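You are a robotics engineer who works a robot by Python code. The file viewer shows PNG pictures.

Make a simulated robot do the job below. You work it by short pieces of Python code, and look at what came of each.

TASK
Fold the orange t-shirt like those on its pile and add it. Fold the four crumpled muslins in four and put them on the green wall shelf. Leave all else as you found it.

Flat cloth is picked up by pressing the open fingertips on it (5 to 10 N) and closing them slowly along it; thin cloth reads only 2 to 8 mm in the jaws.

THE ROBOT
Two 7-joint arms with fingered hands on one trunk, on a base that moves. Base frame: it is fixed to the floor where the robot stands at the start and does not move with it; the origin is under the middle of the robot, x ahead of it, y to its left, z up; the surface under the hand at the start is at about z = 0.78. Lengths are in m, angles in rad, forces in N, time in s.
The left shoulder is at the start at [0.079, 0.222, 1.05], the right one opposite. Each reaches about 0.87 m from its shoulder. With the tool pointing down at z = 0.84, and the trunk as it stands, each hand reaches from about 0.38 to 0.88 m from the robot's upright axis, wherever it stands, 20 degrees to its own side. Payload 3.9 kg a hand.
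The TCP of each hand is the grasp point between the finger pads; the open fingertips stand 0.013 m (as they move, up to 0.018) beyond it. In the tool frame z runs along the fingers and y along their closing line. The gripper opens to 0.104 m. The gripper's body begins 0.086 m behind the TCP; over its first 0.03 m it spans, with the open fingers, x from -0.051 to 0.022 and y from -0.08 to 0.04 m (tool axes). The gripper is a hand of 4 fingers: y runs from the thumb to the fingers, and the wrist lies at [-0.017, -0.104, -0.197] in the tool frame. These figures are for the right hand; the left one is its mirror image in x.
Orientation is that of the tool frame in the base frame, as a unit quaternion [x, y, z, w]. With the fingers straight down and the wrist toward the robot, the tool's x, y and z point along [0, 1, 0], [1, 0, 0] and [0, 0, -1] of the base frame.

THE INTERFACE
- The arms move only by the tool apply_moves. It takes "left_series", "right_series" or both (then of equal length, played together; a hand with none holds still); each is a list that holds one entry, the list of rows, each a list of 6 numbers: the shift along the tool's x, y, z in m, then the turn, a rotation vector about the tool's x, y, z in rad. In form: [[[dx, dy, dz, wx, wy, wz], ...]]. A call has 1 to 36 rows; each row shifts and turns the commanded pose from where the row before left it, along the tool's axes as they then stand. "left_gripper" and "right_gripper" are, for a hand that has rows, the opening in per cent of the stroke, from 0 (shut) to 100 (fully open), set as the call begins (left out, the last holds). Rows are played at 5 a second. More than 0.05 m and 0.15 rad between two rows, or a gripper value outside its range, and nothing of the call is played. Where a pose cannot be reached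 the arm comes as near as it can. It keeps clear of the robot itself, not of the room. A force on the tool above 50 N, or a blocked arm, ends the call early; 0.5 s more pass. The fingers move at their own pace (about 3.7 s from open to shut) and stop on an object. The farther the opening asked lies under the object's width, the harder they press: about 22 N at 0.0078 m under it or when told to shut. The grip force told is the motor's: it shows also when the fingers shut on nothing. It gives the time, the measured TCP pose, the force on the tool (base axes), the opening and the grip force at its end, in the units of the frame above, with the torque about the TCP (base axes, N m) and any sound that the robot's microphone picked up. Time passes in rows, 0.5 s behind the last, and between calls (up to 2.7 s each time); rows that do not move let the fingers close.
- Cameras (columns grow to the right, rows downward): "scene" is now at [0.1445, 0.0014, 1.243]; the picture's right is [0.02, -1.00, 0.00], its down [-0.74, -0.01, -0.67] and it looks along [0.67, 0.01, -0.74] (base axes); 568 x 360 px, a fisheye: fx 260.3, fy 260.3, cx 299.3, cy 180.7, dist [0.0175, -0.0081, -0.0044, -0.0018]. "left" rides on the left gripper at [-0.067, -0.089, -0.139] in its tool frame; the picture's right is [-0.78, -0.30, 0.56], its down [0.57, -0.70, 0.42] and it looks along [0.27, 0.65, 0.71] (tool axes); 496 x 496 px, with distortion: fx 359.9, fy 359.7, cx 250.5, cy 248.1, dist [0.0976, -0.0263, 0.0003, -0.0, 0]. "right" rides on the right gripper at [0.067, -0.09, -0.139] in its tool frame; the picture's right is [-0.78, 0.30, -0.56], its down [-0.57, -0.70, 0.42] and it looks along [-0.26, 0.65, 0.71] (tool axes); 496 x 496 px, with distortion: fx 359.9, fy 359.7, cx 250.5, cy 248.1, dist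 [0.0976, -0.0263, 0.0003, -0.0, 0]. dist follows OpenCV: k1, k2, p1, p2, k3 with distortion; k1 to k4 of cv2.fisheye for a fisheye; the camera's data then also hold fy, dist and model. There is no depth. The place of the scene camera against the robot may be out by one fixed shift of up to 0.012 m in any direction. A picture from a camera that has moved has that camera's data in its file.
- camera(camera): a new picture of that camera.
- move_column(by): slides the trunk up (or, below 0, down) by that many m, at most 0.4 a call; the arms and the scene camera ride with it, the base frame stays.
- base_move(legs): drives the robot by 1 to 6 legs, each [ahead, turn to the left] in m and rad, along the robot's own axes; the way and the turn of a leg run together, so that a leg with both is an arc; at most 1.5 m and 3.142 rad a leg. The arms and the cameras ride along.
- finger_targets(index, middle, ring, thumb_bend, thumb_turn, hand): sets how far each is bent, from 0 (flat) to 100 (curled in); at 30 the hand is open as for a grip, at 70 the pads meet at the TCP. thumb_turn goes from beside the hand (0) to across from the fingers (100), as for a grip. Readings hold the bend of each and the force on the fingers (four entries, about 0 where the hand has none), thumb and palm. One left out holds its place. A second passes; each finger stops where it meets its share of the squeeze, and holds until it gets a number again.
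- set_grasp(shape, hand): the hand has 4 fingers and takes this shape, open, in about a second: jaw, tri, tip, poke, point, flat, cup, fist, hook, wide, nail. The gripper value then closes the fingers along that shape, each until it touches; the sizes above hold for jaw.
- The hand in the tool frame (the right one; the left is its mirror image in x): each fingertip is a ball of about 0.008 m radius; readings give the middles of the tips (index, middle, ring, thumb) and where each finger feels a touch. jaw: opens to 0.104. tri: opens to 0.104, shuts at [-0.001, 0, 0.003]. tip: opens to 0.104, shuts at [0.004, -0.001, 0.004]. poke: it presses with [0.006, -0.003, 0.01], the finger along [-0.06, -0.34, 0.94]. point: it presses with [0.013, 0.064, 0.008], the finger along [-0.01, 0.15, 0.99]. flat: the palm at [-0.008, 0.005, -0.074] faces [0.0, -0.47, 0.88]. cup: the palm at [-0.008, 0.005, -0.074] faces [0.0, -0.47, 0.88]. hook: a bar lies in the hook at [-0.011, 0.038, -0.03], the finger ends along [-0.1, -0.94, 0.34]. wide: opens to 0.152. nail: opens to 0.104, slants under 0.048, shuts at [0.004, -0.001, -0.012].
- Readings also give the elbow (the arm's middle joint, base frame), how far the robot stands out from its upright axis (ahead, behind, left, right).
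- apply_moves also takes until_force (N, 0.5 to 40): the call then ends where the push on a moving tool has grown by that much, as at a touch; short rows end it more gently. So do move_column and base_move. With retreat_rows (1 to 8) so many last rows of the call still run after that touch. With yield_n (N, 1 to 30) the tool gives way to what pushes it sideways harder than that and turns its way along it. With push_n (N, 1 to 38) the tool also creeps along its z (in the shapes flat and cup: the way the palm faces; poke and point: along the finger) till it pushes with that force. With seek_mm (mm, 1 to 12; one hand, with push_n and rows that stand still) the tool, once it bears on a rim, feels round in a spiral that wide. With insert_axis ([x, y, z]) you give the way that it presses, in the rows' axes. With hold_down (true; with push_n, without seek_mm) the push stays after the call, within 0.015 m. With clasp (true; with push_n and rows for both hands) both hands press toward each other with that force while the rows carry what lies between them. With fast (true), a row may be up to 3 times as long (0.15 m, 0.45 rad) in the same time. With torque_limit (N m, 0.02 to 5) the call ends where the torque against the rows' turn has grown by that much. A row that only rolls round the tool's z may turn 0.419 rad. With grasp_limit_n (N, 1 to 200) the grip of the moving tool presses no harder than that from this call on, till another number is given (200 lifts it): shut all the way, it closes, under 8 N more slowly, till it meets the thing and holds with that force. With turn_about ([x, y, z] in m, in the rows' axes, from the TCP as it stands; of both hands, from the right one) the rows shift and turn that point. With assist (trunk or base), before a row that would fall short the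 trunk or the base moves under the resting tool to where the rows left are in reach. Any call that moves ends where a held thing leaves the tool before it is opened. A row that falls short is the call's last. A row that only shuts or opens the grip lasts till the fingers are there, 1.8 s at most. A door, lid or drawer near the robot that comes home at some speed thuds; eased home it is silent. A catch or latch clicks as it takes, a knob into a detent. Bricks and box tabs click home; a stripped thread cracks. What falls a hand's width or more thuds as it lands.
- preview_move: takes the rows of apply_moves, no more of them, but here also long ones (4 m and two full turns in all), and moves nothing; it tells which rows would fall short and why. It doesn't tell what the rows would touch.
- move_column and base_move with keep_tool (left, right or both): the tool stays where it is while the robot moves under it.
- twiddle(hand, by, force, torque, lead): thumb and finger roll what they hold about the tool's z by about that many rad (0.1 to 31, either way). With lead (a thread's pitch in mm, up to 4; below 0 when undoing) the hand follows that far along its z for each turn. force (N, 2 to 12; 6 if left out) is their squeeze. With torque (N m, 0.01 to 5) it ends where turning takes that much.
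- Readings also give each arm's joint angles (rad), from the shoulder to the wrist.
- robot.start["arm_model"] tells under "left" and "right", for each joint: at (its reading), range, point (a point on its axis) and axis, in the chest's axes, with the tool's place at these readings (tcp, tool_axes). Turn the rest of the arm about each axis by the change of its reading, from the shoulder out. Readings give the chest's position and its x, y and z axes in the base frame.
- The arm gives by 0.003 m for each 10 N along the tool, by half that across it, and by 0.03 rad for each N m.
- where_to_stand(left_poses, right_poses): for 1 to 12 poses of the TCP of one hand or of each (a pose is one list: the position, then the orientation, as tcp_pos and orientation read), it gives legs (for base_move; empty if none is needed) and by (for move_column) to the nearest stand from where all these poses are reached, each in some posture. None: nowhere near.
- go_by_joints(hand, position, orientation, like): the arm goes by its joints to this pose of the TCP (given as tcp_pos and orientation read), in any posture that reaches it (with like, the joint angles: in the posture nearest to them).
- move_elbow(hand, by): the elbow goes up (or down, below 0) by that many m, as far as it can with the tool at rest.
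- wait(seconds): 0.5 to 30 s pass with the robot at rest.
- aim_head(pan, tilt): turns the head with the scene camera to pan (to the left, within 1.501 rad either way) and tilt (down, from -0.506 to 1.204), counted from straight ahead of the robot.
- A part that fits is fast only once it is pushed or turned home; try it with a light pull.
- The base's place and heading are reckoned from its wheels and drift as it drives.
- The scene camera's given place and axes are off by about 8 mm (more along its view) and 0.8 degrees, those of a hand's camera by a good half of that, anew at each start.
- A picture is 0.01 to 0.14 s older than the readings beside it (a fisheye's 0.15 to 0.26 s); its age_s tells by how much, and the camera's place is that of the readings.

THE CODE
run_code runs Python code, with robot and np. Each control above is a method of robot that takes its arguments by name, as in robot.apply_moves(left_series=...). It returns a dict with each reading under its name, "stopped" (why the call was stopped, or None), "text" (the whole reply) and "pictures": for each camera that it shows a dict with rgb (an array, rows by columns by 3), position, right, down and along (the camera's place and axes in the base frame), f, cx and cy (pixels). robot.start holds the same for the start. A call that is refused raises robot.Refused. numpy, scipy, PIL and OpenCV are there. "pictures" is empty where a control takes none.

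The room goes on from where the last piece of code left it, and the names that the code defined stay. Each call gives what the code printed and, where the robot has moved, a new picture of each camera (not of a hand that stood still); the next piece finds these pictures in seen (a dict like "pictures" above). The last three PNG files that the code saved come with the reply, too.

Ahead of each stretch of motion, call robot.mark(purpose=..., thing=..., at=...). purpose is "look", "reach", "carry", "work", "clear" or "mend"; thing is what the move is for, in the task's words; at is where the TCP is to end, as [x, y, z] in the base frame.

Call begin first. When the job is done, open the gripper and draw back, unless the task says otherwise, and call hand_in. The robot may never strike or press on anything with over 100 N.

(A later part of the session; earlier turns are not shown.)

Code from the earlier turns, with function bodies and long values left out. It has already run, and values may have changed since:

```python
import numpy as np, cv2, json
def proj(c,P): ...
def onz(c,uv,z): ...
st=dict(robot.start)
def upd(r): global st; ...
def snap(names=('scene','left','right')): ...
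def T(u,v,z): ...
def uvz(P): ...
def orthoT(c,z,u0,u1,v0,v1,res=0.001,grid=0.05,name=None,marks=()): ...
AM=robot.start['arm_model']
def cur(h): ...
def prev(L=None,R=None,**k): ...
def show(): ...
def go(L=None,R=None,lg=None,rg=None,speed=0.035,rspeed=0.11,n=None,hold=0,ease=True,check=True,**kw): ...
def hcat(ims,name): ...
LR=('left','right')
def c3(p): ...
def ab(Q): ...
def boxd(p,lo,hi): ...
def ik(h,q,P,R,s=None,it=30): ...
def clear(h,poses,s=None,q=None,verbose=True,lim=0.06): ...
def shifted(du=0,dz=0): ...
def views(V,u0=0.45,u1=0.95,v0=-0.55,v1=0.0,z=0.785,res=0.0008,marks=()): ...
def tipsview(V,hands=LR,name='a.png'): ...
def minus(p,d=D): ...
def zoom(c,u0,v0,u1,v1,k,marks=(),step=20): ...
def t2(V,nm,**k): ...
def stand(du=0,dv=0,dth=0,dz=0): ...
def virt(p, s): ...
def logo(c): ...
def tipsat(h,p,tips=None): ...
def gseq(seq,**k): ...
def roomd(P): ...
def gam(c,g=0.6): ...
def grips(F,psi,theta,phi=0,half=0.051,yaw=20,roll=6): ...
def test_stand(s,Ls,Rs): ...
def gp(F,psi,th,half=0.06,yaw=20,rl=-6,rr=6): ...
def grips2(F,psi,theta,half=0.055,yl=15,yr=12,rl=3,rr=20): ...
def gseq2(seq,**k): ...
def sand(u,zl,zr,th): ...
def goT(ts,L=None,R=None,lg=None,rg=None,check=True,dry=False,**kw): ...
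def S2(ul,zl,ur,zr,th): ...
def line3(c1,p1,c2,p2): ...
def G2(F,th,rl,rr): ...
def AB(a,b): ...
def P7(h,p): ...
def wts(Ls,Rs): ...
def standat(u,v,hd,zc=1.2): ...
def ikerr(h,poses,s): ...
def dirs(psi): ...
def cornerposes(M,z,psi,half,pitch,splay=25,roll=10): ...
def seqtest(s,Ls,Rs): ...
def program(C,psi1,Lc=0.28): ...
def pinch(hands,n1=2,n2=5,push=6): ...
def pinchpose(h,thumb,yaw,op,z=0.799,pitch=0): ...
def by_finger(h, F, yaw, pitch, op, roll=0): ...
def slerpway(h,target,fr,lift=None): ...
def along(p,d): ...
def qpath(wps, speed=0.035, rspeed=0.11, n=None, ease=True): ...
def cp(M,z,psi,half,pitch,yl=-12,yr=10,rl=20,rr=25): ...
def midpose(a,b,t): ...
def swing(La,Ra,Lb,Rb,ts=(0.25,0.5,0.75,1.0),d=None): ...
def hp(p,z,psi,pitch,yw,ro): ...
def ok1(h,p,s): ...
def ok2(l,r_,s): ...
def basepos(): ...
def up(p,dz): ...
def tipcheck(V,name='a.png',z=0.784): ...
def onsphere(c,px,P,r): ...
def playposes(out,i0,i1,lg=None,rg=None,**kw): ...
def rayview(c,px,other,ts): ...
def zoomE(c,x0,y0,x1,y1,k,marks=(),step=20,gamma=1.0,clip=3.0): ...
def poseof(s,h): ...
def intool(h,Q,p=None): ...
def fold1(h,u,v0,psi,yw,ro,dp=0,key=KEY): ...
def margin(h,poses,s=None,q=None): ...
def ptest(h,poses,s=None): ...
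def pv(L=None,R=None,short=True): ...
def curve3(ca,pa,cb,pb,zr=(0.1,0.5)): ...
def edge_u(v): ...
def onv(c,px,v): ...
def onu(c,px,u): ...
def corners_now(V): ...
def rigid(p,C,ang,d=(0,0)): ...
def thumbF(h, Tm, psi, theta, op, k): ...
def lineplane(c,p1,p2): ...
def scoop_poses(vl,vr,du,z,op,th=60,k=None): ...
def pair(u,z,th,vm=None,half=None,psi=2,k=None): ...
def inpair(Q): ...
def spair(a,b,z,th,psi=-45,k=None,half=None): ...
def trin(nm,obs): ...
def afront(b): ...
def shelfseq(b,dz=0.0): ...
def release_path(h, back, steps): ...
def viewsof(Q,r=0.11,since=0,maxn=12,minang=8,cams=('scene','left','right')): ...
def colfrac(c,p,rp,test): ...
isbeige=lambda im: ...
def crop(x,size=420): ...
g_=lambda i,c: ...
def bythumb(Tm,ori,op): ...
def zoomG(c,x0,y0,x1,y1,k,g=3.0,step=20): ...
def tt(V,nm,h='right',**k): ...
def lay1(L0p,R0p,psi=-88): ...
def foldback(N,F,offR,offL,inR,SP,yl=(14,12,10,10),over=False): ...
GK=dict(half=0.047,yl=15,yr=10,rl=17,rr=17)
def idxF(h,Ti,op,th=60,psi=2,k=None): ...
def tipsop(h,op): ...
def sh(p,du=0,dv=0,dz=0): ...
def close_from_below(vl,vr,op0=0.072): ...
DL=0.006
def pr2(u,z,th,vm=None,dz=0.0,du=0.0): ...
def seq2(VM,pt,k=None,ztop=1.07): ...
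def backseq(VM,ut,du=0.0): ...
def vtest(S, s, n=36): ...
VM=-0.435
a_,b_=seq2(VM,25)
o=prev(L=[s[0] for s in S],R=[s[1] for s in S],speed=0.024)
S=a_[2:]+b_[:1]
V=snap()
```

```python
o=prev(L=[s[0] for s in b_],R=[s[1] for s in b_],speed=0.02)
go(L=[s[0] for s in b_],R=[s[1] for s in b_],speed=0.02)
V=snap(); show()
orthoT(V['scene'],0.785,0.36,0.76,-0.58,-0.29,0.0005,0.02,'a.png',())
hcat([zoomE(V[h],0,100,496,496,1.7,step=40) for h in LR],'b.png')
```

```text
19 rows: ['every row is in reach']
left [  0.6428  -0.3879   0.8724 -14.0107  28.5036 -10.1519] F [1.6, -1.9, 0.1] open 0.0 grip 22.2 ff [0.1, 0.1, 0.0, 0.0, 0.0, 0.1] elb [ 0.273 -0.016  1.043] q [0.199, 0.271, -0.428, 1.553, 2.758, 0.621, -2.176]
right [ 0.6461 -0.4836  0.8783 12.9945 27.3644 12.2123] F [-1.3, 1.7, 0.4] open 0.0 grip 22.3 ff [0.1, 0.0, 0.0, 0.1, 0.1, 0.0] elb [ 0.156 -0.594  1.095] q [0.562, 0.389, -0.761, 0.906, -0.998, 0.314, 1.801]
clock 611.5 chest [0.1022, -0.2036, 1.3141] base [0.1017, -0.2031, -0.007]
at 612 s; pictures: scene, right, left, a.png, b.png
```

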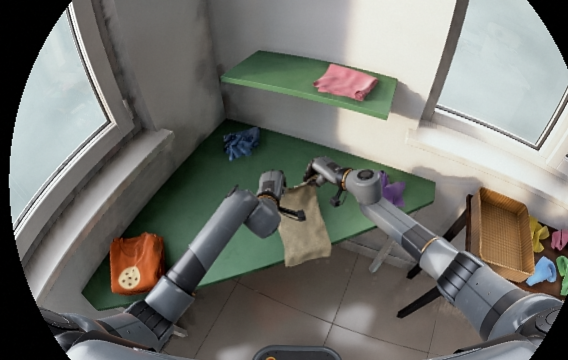

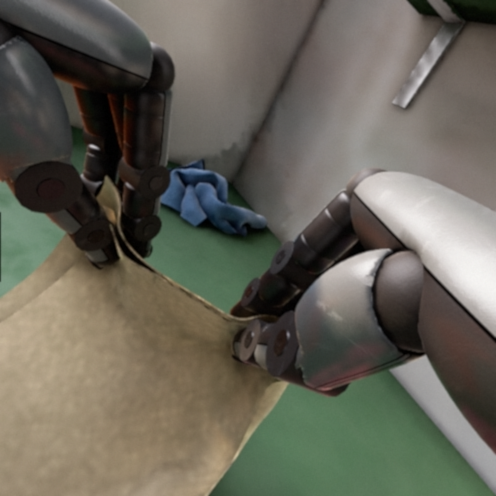

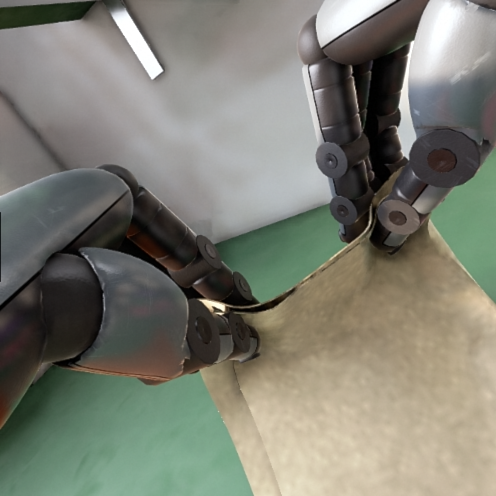

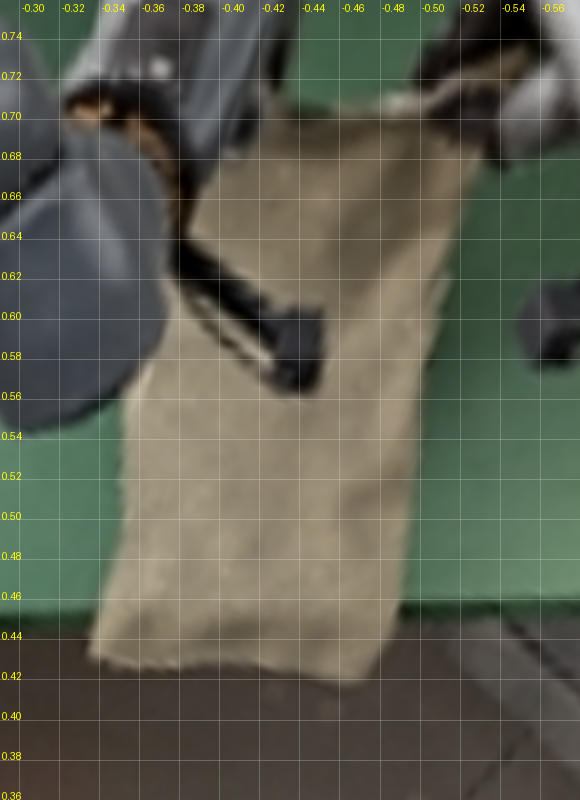

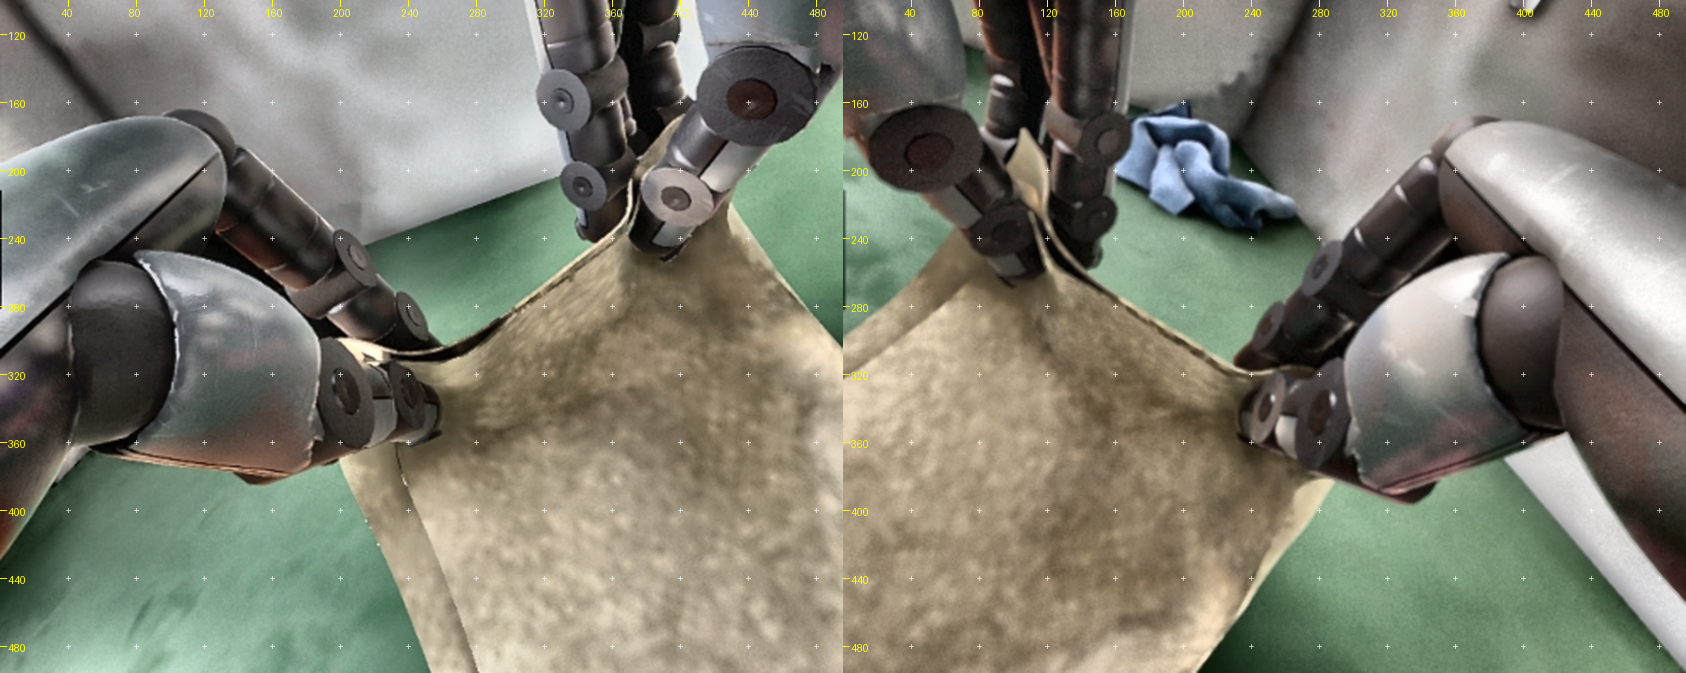

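```python
l_,r_=cur('left'),cur('right')
go(L=[sh(l_,0.001,0.006,0.001)],R=[sh(r_,0.013,0.009,0.001)],n=4)
V=snap(); show()
hcat([orthoT(V['scene'],0.785,0.38,0.72,-0.56,-0.29,0.0005,0.02,None,()),zoomE(V['scene'],270,220,345,280,10,step=10)],'a.png')
```

```text
left [  0.6438  -0.3815   0.8735 -13.9733  28.4887  -9.9873] F [1.8, -1.5, 0.3] open 0.0 grip 22.1 ff [0.1, 0.0, 0.0, 0.0, 0.0, 0.0] elb [ 0.273 -0.01   1.044] q [0.192, 0.29, -0.426, 1.567, 2.772, 0.621, -2.178]
right [ 0.6589 -0.4742  0.878  13.0822 27.25   12.1246] F [-1.3, 1.3, 0.3] open 0.0 grip 22.4 ff [0.1, 0.0, 0.0, 0.0, 0.0, 0.1] elb [ 0.168 -0.582  1.098] q [0.597, 0.344, -0.761, 0.841, -0.988, 0.314, 1.78]
clock 612.9 chest [0.1023, -0.2036, 1.314] base [0.1017, -0.2031, -0.007]
at 613 s; pictures: scene, right, left, a.png
```

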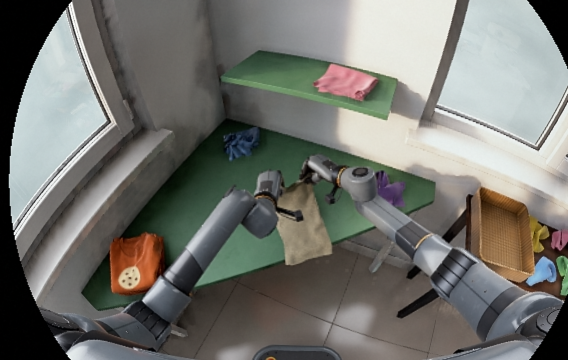

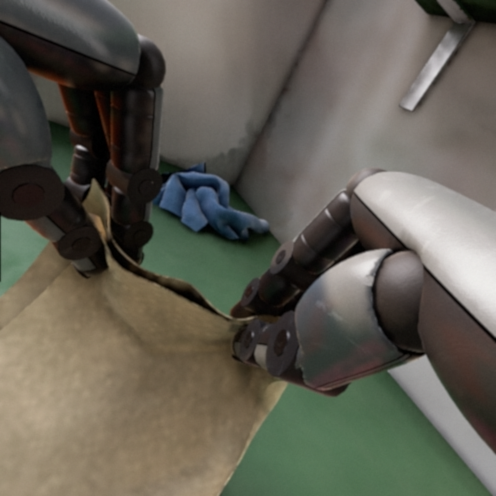

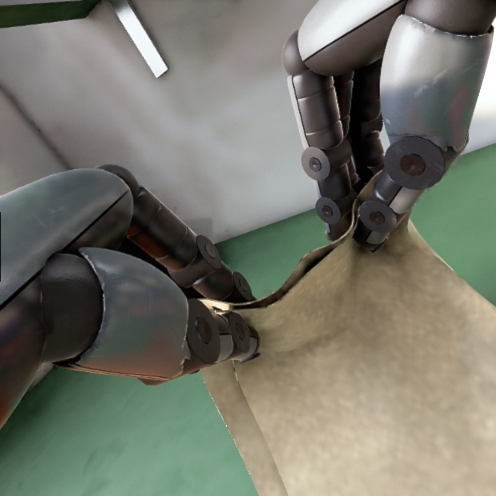

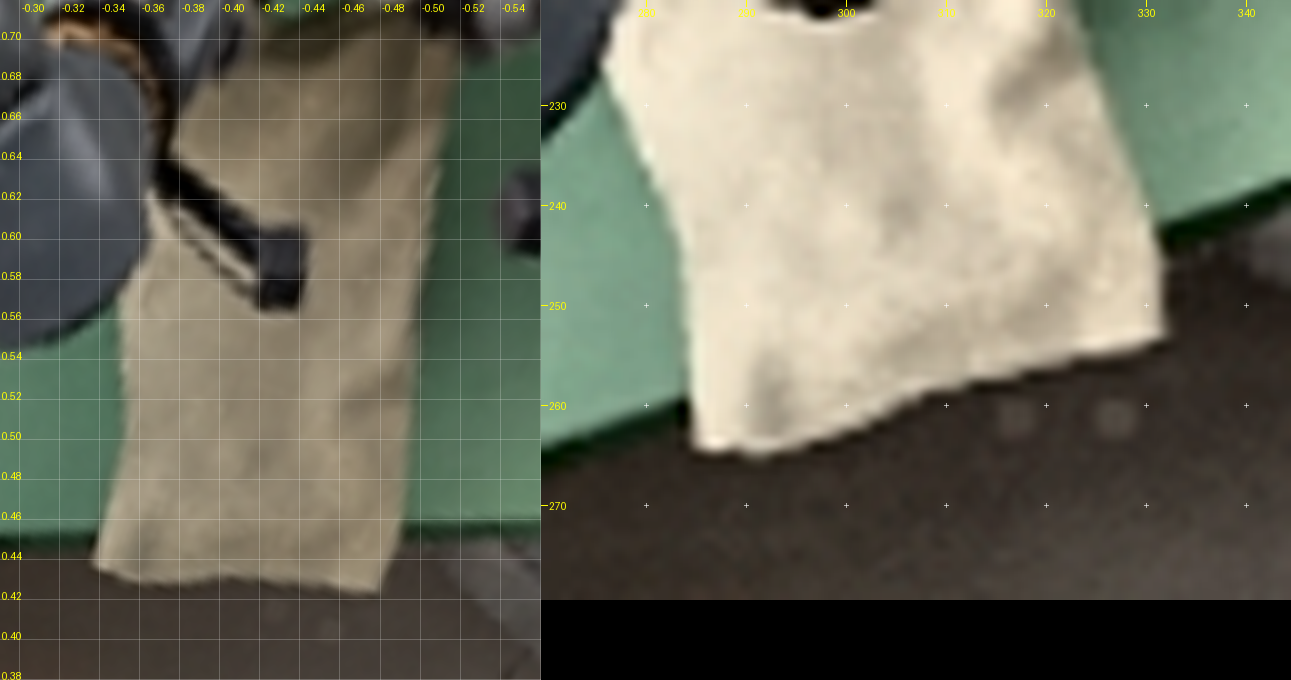

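```python
HALF=0.0463; VM=-0.414
def backseq2(VM,ul,ur,v_start):
    S=[(0.128,0.888,28,0.7),(0.076,0.868,35,0.4),(0.035,0.833,44,0.15),(0.011,0.811,50,0),(0.0,0.804,53,0)]
    return [pr2((ul+ur)/2+d,z,th,VM+(v_start-VM)*w,du=ul-ur) for d,z,th,w in S]
S=backseq2(VM,0.459,0.446,-0.428)
o=prev(L=[s[0] for s in S],R=[s[1] for s in S],speed=0.017); clear('left',o['left']); clear('right',o['right'])
robot.mark(purpose='work',thing='beige muslin',at=list(T(0.452,VM,0.804)))
go(L=[s[0] for s in S],R=[s[1] for s in S],speed=0.017)
V=snap(); show()
hcat([zoomE(V[h],0,100,496,496,1.7,step=40) for h in LR],'b.png')
orthoT(V['scene'],0.79,0.36,0.66,-0.56,-0.27,0.0005,0.02,'a.png',())
```

```text
17 rows: ['every row is in reach']
left ikerr 0.000 {'table': (0.045, 'thumb', 14)}
right ikerr 0.000 {'table': (0.052, 'thumb', 14)}
left [  0.4573  -0.3666   0.8042 -24.2905  54.6457   4.2653] F [1.3, -1.9, 0.3] open 0.0 grip 22.0 ff [0.0, 0.0, 0.0, 0.0, 0.0, 0.1] elb [0.151 0.001 1.027] q [-0.164, 0.204, -0.93, 1.503, 1.281, 0.953, -1.183]
right [ 0.4476 -0.4594  0.804  18.5819 54.7969  3.1775] F [0.0, 2.0, 0.4] open 0.0 grip 21.9 ff [0.0, 0.1, 0.0, 0.1, 0.1, 0.0] elb [-0.024 -0.469  1.025] q [-0.185, 0.101, -0.298, 1.134, -0.672, 0.82, 0.599]
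clock 616.8 chest [0.1022, -0.2036, 1.3135] base [0.1017, -0.2031, -0.007]
at 617 s; pictures: scene, right, left, b.png, a.png
```

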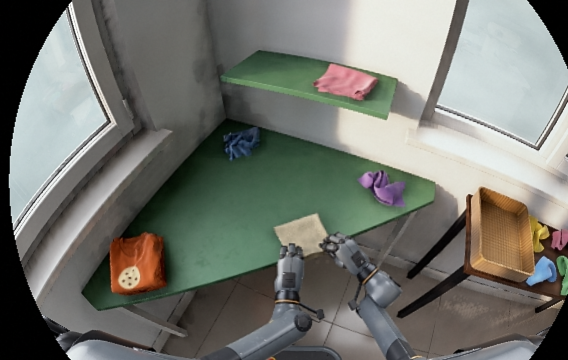

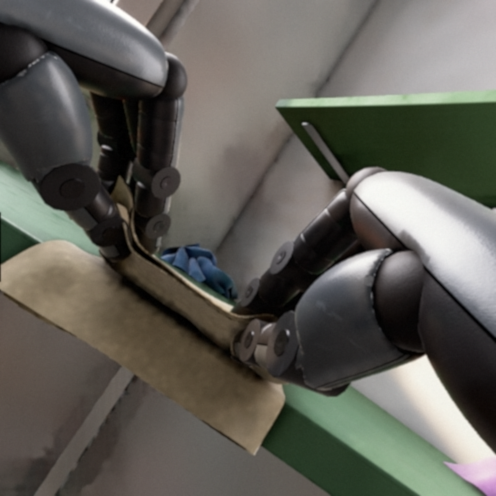

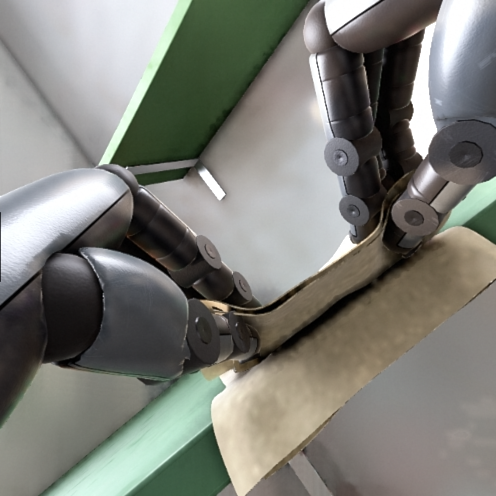

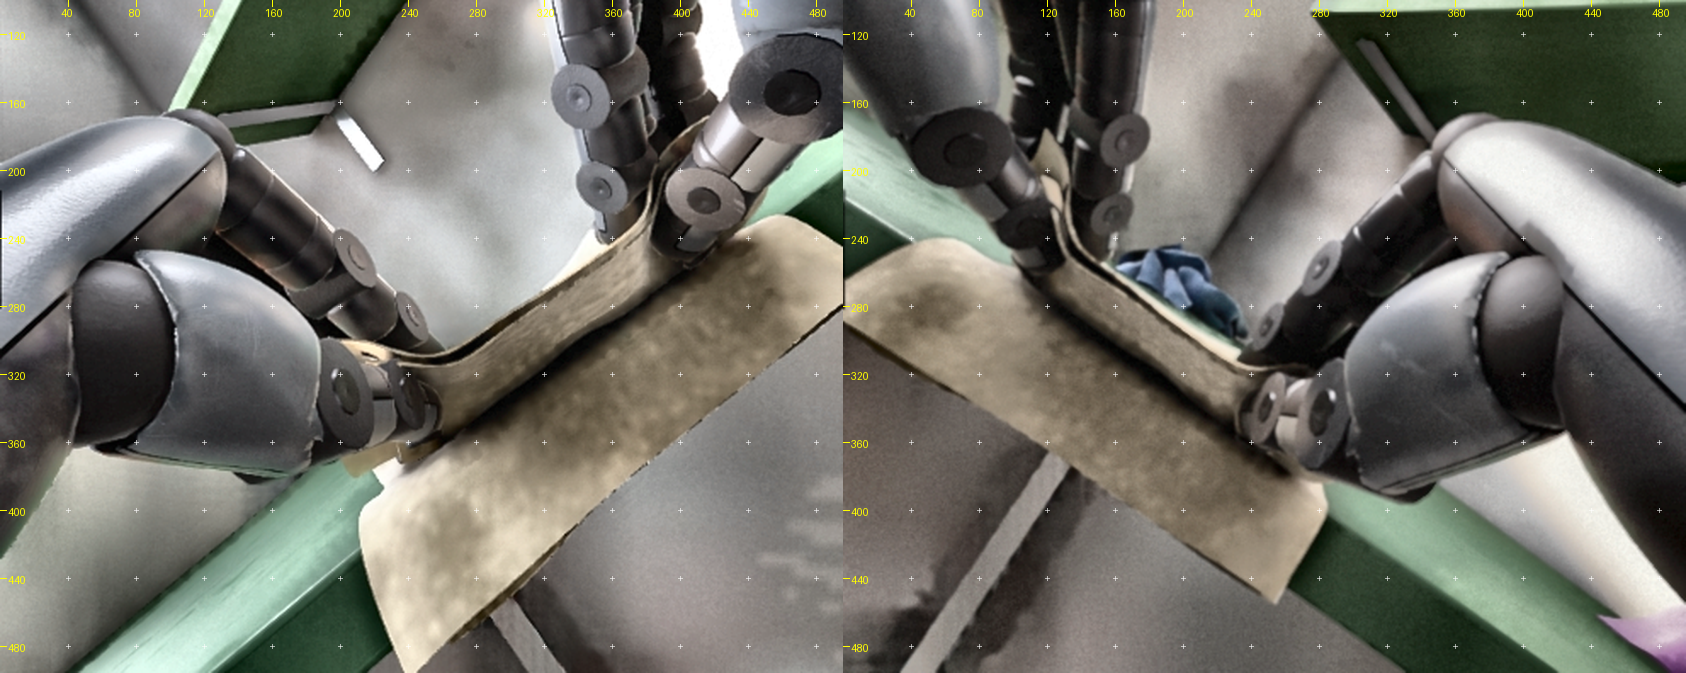

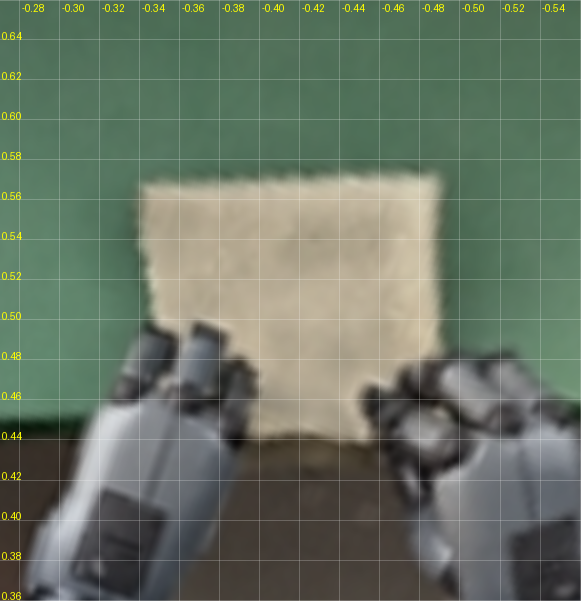

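```python
for u in(0.428,0.436):
    print(u,[np.round(onu(V['right'],p,u),3) for p in[(255,454),(130,380),(10,295)]],[np.round(onu(V['left'],p,u),3) for p in[(243,494),(380,372),(490,282)]])
print('edge lower',np.round(onu(V['right'],(280,462),0.46),3),np.round(onu(V['left'],(228,487),0.456),3))
for z in(0.745,0.755): print(np.round(uvz(onz(V['scene'],[proj(V['scene'],T(0.425,-0.42,0.79))],z)),3))
print('top hem',np.round(uvz(onz(V['scene'],[proj(V['scene'],T(0.442,-0.42,0.79))],0.806)),3), np.round(onu(V['right'],(190,290),0.436),3))
```

```text
0.428 [array([ 0.428, -0.486,  0.762]), array([ 0.428, -0.424,  0.756]), array([ 0.428, -0.357,  0.757])] [array([ 0.428, -0.338,  0.757]), array([ 0.428, -0.406,  0.76 ]), array([ 0.428, -0.463,  0.761])]
0.436 [array([ 0.436, -0.488,  0.759]), array([ 0.436, -0.422,  0.753]), array([ 0.436, -0.352,  0.754])] [array([ 0.436, -0.336,  0.755]), array([ 0.436, -0.407,  0.757]), array([ 0.436, -0.468,  0.759])]
edge lower [ 0.46  -0.505  0.755] [ 0.456 -0.326  0.753]
[[ 0.442 -0.429  0.745]]
[[ 0.438 -0.427  0.755]]
top hem [[ 0.436 -0.417  0.806]] [ 0.436 -0.422  0.802]
at 617 s; pictures: none, as the robot has not moved
```

```python
vl,vr=-0.365,-0.461
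robot.mark(purpose='reach',thing='beige muslin',at=list(T(0.447,-0.368,0.795)))
S=[scoop_poses(vl,vr,du,z,op,th)[0] for du,z,op,th in((-0.011,0.794,0.009,54),(-0.032,0.793,0.026,56),(-0.054,0.782,0.043,58),(-0.060,0.757,0.057,60),(-0.048,0.736,0.066,60),(-0.025,0.733,0.068,60),(-0.004,0.736,0.068,60),(-0.010,0.749,0.068,60),(-0.0112,0.764,0.068,60))]
ts=[0.4,1.0,1.6,2.0,2.4,2.8,3.2,3.6,4.0]
o=goT(ts,L=S,R=[cur('right')]*len(S),dry=True); clear('left',o['left'])
```

```text
['every row is in reach']
left ikerr 0.000 {'table': (0.034, 'thumb', 15)}
at 617 s; pictures: scene
```

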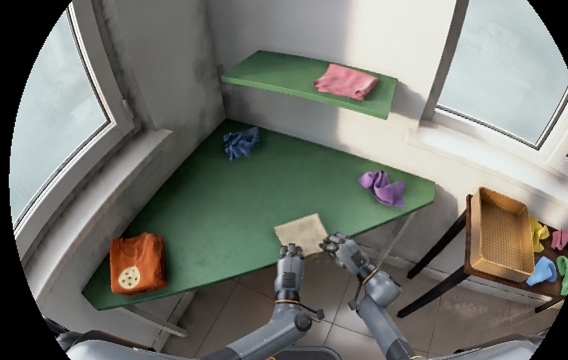

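```python
goT(ts,L=S,lg=66)
V=snap(); show()
hcat([zoomE(V['left'],160,160,496,480,2.7,step=20),zoomE(V['right'],0,150,336,470,2.7,step=20)],'b.png')
```

```text
left [  0.4623  -0.3742   0.8024 -28.2901  60.8814   9.4993] F [0.4, 0.2, 0.4] open 0.0686 grip 0.2 ff [0.0, 0.0, 0.1, 0.0, 0.2, 0.1] elb [ 0.165 -0.021  1.024] q [-0.089, 0.152, -0.983, 1.328, 1.168, 1.093, -1.087]
right [ 0.4476 -0.4599  0.8043 18.8611 54.6841  2.9761] F [0.1, -0.4, 0.1] open 0.0 grip 22.6 ff [0.0, 0.1, 0.0, 0.0, 0.0, 0.1] elb [-0.024 -0.47   1.025] q [-0.185, 0.103, -0.298, 1.136, -0.674, 0.819, 0.6]
clock 621.6 chest [0.102, -0.2034, 1.3134] base [0.1017, -0.2031, -0.007]
at 622 s; pictures: scene, left, b.png
```

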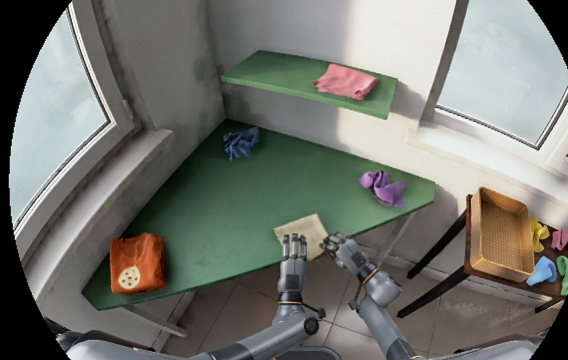

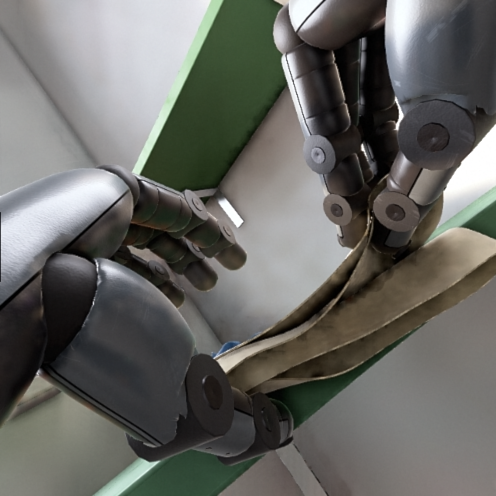

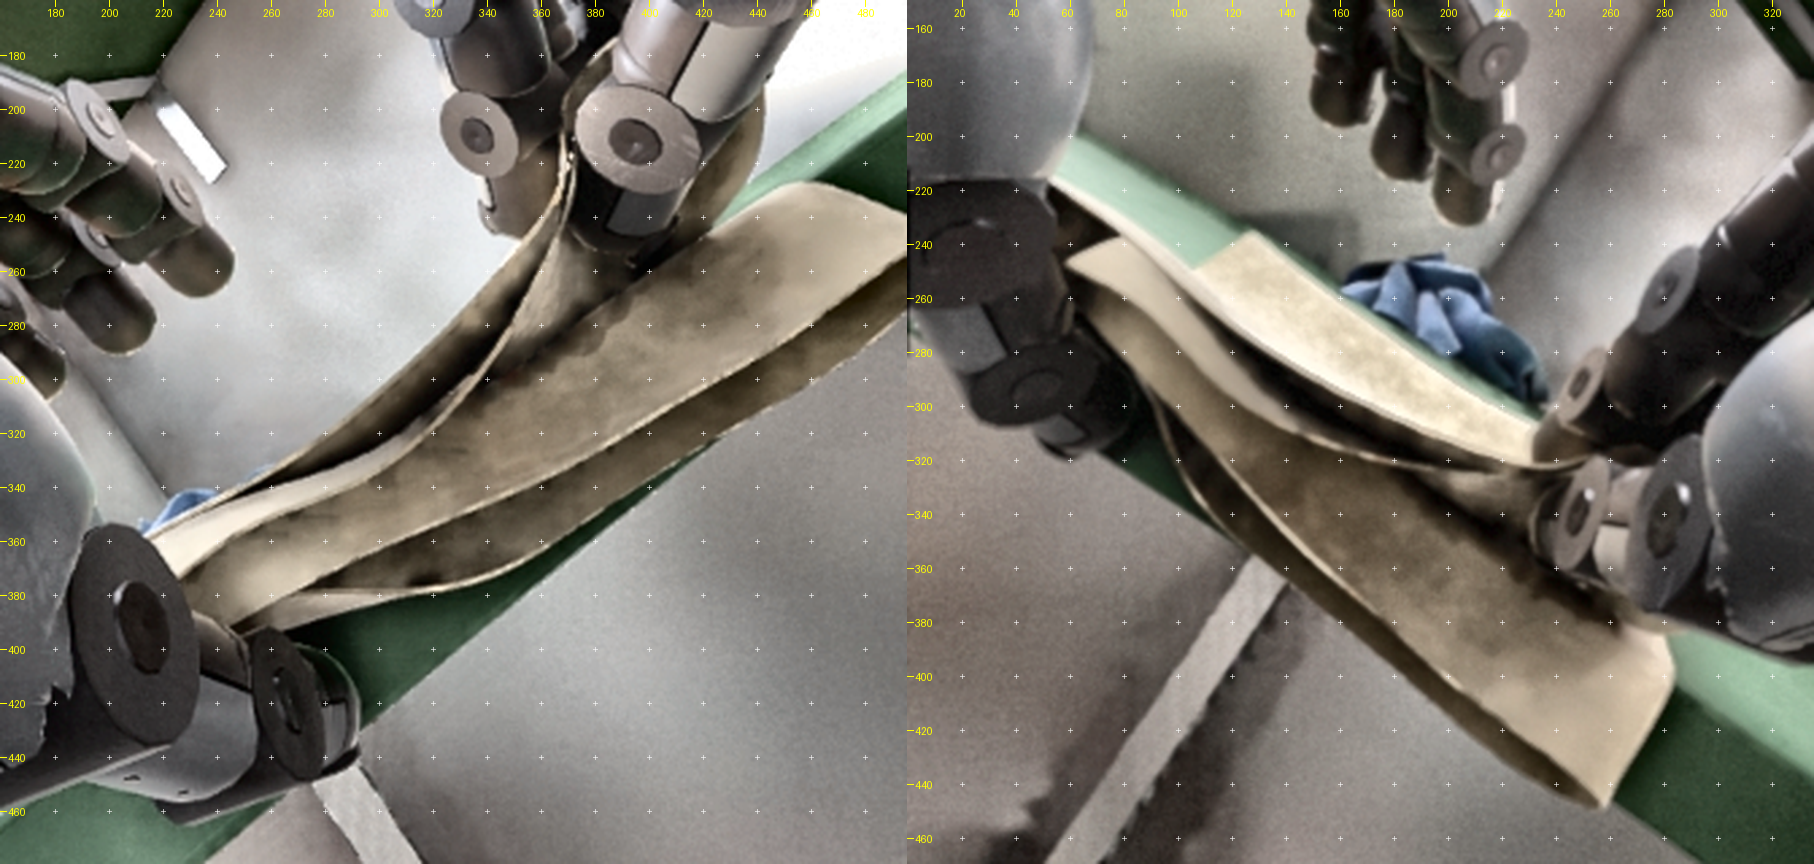

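```python
show()
```

```text
left [  0.4623  -0.3742   0.8024 -28.2901  60.8814   9.4993] F [0.4, 0.2, 0.4] open 0.0686 grip 0.2 ff [0.0, 0.0, 0.1, 0.0, 0.2, 0.1] elb [ 0.165 -0.021  1.024] q [-0.089, 0.152, -0.983, 1.328, 1.168, 1.093, -1.087]
right [ 0.4476 -0.4599  0.8043 18.8611 54.6841  2.9761] F [0.1, -0.4, 0.1] open 0.0 grip 22.6 ff [0.0, 0.1, 0.0, 0.0, 0.0, 0.1] elb [-0.024 -0.47   1.025] q [-0.185, 0.103, -0.298, 1.136, -0.674, 0.819, 0.6]
clock 621.6 chest [0.102, -0.2034, 1.3134] base [0.1017, -0.2031, -0.007]
at 622 s; pictures: none, as the robot has not moved
```

```python
V=snap()
from PIL import Image
Image.fromarray(V['scene']['rgb']).resize((1136,720),Image.LANCZOS).save('s.png')
Image.fromarray(np.hstack([V['left']['rgb'],V['right']['rgb']])).save('h.png')
print(vl,vr,HALF,GK)
```

```text
-0.365 -0.461 0.0463 {'half': 0.047, 'yl': 15, 'yr': 10, 'rl': 17, 'rr': 17}
at 622 s; pictures: s.png, h.png
```

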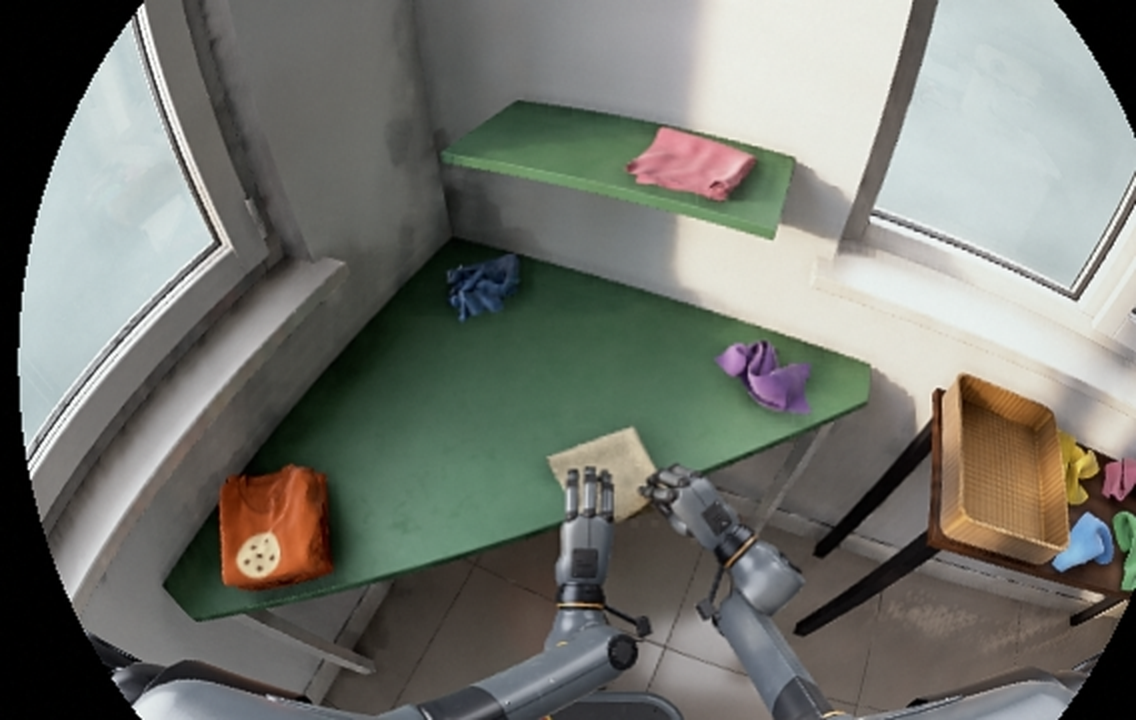

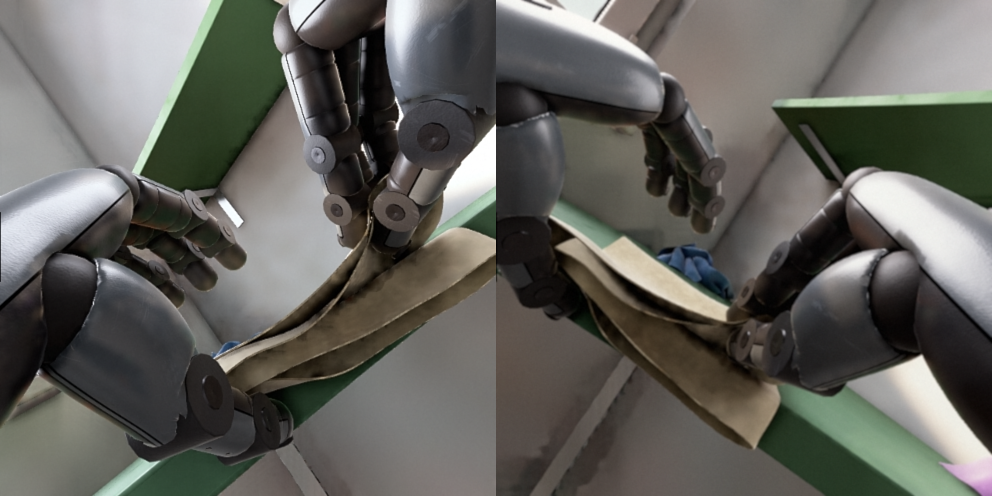

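```python
S=[scoop_poses(vl,vr,du,z,op)[0] for du,z,op in((-0.0128,0.772,0.050),(-0.0128,0.778,0.028),(-0.012,0.783,0.006),(-0.012,0.785,0),(-0.012,0.785,0))]
robot.mark(purpose='reach',thing='beige muslin',at=list(T(*S[-1][:3])))
r=goT([0.6,1.4,2.2,2.4,2.8],L=S,lg=0); print(r['stopped']); show()
V=snap()
```

```text
None
left [  0.4466  -0.3664   0.7939 -28.199   61.0688   9.4664] F [0.8, -0.2, 0.7] open 0.0 grip 22.2 ff [0.0, 0.1, 0.0, 0.0, 0.0, 0.0] elb [ 0.159 -0.018  1.024] q [-0.112, 0.154, -1.004, 1.307, 1.143, 1.127, -1.061]
right [ 0.4477 -0.4599  0.8042 18.8611 54.6841  2.9761] F [0.0, -0.2, 0.2] open 0.0 grip 22.5 ff [0.0, 0.1, 0.0, 0.1, 0.0, 0.0] elb [-0.024 -0.47   1.025] q [-0.185, 0.103, -0.298, 1.136, -0.674, 0.819, 0.602]
clock 624.9 chest [0.1022, -0.2036, 1.3134] base [0.1017, -0.2031, -0.007]
at 625 s; pictures: scene, left
```

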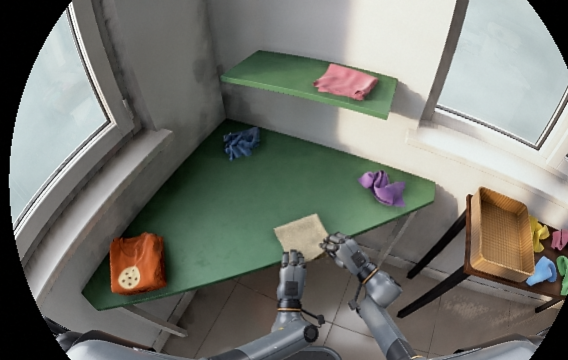

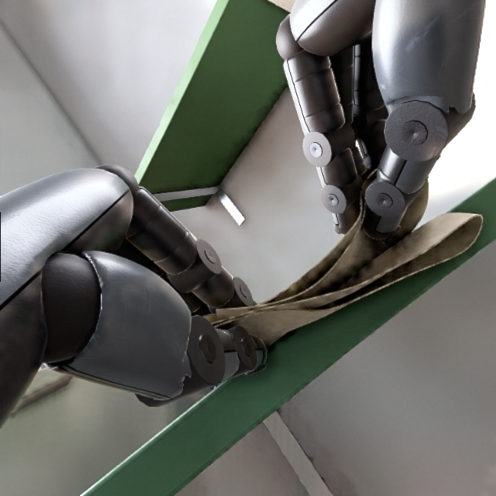

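```python
P=((-0.017,0.794,0.009,54),(-0.034,0.793,0.026,56),(-0.054,0.782,0.043,58),(-0.060,0.757,0.057,60),(-0.048,0.736,0.066,60),(-0.025,0.733,0.068,60),(-0.004,0.736,0.068,60),(-0.010,0.749,0.068,60),(-0.0112,0.764,0.068,60))
S=[scoop_poses(vl,vr,du,z,op,th)[1] for du,z,op,th in P]
print(np.round(cur('right'),3)); print(np.round(S,3))
robot.mark(purpose='reach',thing='beige muslin',at=list(T(*S[-1][:3])))
r=goT([0.4,1,1.6,2,2.4,2.8,3.2,3.6,4],R=S,rg=66); print(r['stopped']); show()
V=snap()
Image.fromarray(np.hstack([V['left']['rgb'],V['right']['rgb']])).save('h.png')
```

```text
[ 0.448 -0.46   0.804 18.861 54.684  2.976]
[[ 0.449 -0.459  0.806 19.16  55.748  2.929]
 [ 0.436 -0.458  0.813 20.082 57.654  1.826]
 [ 0.419 -0.456  0.809 21.127 59.55   0.601]
 [ 0.415 -0.455  0.791 22.32  61.432 -0.769]
 [ 0.429 -0.454  0.774 22.32  61.432 -0.769]
 [ 0.453 -0.454  0.772 22.32  61.432 -0.769]
 [ 0.474 -0.454  0.775 22.32  61.432 -0.769]
 [ 0.468 -0.454  0.788 22.32  61.432 -0.769]
 [ 0.467 -0.454  0.803 22.32  61.432 -0.769]]
None
left [  0.4465  -0.3664   0.7939 -28.199   61.0688   9.4664] F [0.9, 0.0, 0.9] open 0.0 grip 22.0 ff [0.1, 0.1, 0.0, 0.0, 0.0, 0.1] elb [ 0.159 -0.018  1.024] q [-0.112, 0.154, -1.004, 1.307, 1.143, 1.129, -1.061]
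right [ 0.4665 -0.4539  0.8034 22.2294 61.3104 -0.7469] F [0.0, -0.3, -0.2] open 0.0679 grip 0.0 ff [0.0, 0.0, 0.0, 0.0, 0.1, 0.1] elb [ 0.005 -0.489  1.025] q [-0.07, 0.147, -0.447, 0.995, -0.36, 0.915, 0.37]
clock 629.4 chest [0.102, -0.2036, 1.3136] base [0.1017, -0.2031, -0.007]
at 629 s; pictures: scene, right, h.png
```

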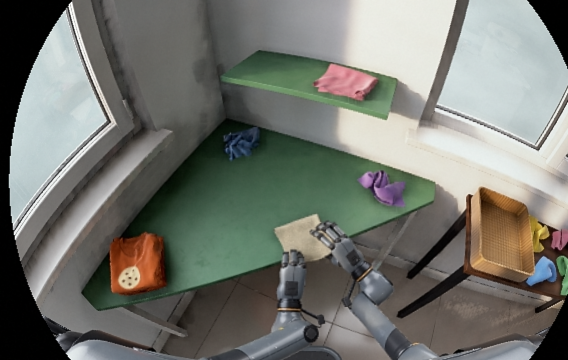

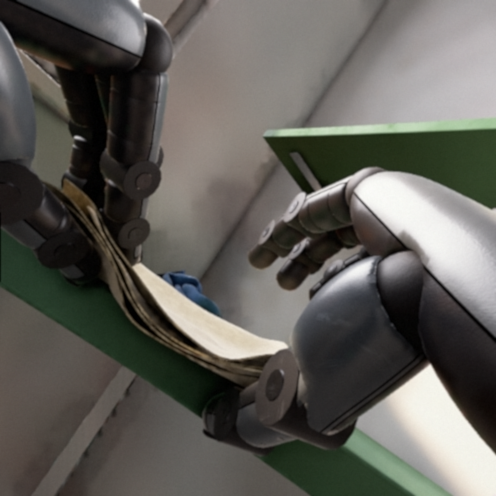

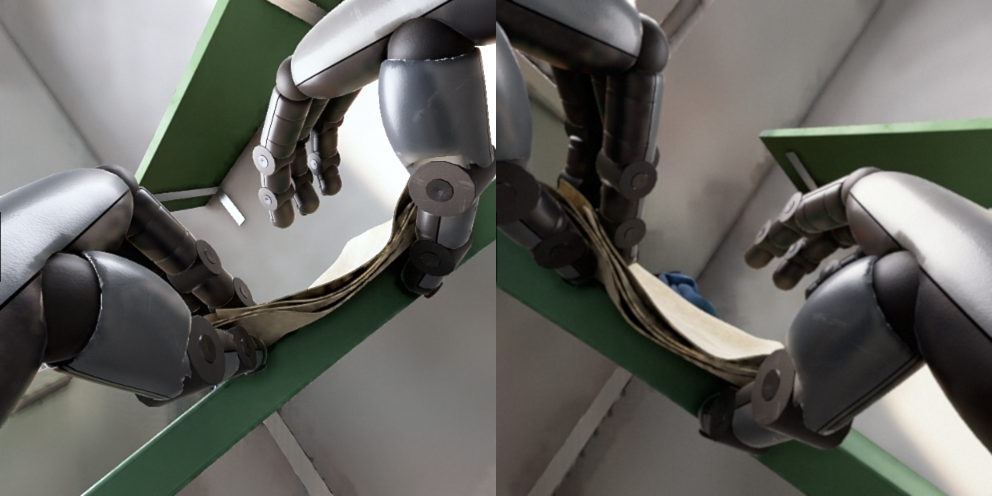

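```python
S=[scoop_poses(vl,vr,du,z,op)[1] for du,z,op in((-0.0128,0.772,0.050),(-0.0128,0.778,0.028),(-0.012,0.783,0.006),(-0.012,0.785,0),(-0.012,0.785,0))]
r=goT([0.6,1.4,2.2,2.4,2.8],R=S,rg=0); print(r['stopped']); show()
V=snap()
Image.fromarray(np.hstack([V['left']['rgb'],V['right']['rgb']])).save('h.png')
```

```text
None
left [  0.4464  -0.3662   0.794  -28.199   61.0688   9.4664] F [0.9, 0.0, 0.8] open 0.0 grip 21.6 ff [0.0, 0.1, 0.0, 0.1, 0.1, 0.0] elb [ 0.159 -0.018  1.024] q [-0.112, 0.154, -1.004, 1.307, 1.143, 1.129, -1.061]
right [ 0.4514 -0.4602  0.7945 22.2128 61.4938 -0.8067] F [0.3, -0.2, 2.6] open 0.0 grip 20.8 ff [0.0, 0.0, 0.1, 0.0, 0.4, 0.0] elb [-0.    -0.491  1.025] q [-0.082, 0.159, -0.443, 0.97, -0.351, 0.96, 0.36]
clock 632.6 chest [0.1019, -0.2035, 1.3138] base [0.1017, -0.2031, -0.007]
at 633 s; pictures: scene, right, h.png
```

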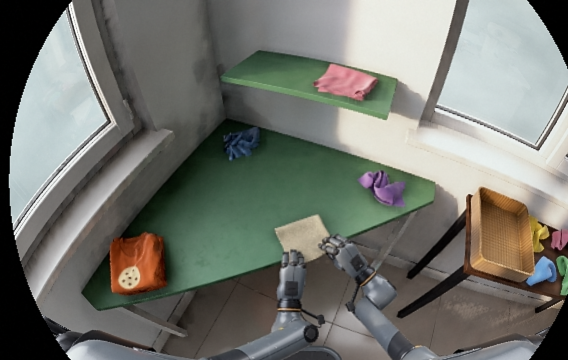

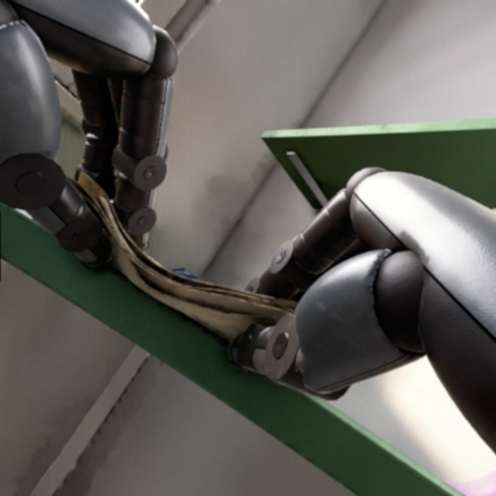

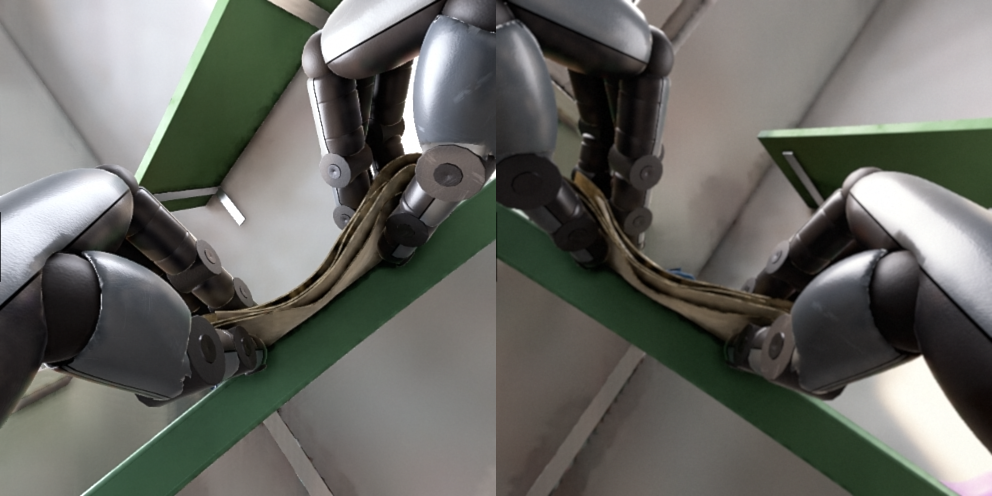

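```python
l,r_=np.array(cur('left')),np.array(cur('right'))
HALF=np.linalg.norm(l[:3]-r_[:3])/2; print(HALF)
hd=-21
for ahead,zc in ((0.10,1.36),(0.10,1.42),(0.14,1.36),(0.14,1.42)):
    s=standat(0.024+ahead*np.cos(np.radians(hd)),-0.226+ahead*np.sin(np.radians(hd)),hd,zc)
    for b in (0.17,):
        app,lay=shelfseq(b,0.008)
        print(ahead,zc,b,[ok2(x[0],x[1],s) for x in app+lay])
        for i,h in enumerate(('left','right')):
            print(h,margin(h,[x[i] for x in app+lay],s))
print(AM['left']['range'])
```

```text
0.0470625381805954
0.1 1.36 0.17 ['ok', 'ok', 'ok', 'ok', 'ok', 'ok', 'ok', 'ok', 'ok']
left (np.float64(0.0), np.float64(0.01), np.float64(0.016))
right (np.float64(0.0), np.float64(0.17), np.float64(0.016))
0.1 1.42 0.17 ['ok', 'ok', 'ok', 'ok', 'ok', 'ok', 'ok', 'ok', 'ok']
left (np.float64(0.0), np.float64(0.01), np.float64(0.016))
right (np.float64(0.0), np.float64(0.01), np.float64(0.016))
0.14 1.36 0.17 ['ok', 'ok', 'ok', 'ok', 'ok', 'ok', 'ok', 'ok', 'ok']
left (np.float64(0.0), np.float64(0.01), np.float64(0.016))
right (np.float64(0.0), np.float64(0.03), np.float64(0.016))
0.14 1.42 0.17 ['ok', 'ok', 'ok', 'ok', 'ok', 'ok', 'ok', 'ok', 'ok']
left (np.float64(0.0), np.float64(0.01), np.float64(0.016))
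right (np.float64(0.0), np.float64(0.01), np.float64(0.016))
[[-1.15192, 2.96706], [-0.40143, 2.56563], [-2.56563, 2.56563], [0.03491, 2.51327], [-2.86234, 2.86234], [-2.00713, 2.00713], [-3.00197, 3.00197]]
at 633 s; pictures: scene
```

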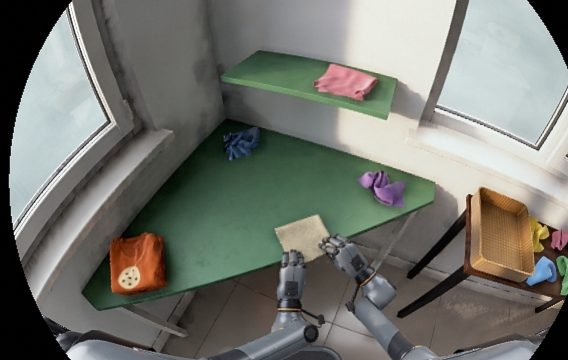

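```python
def vpath(S,s):
    return pv([virt(x[0],s) for x in S],[virt(x[1],s) for x in S])
app,lay=shelfseq(0.17,0.008)
print(np.round(ab([0.449,-0.413]),3))
for ahead,zc in ((0.10,1.314),(0.13,1.314),(0.10,1.36)):
    s=standat(0.024+ahead*np.cos(np.radians(hd)),-0.226+ahead*np.sin(np.radians(hd)),hd,zc)
    lift=[pair(0.447,0.86,57,vm=-0.413),pair(0.46,0.98,53,vm=-0.405,psi=-3)]
    print(ahead,zc,pv([x[0] for x in lift]+[virt(x[0],s) for x in app+lay],[x[1] for x in lift]+[virt(x[1],s) for x in app+lay]))
print(np.round(app[0],3))
```

```text
[0.61  0.025]
0.1 1.314 ['every row is in reach']
0.13 1.314 ['left hand would fall short: row 3, 4, 5 (row 3: joint 4, 5 at its end (1 is at the shoulder); short by 0.008 m and 0.017 rad; another posture of the arm reaches the last ']
0.1 1.36 ['every row is in reach']
[[  0.642  -0.343   1.12  -39.825  53.876   2.925]
 [  0.617  -0.434   1.12    1.343  53.833   3.928]]
at 633 s; pictures: scene
```

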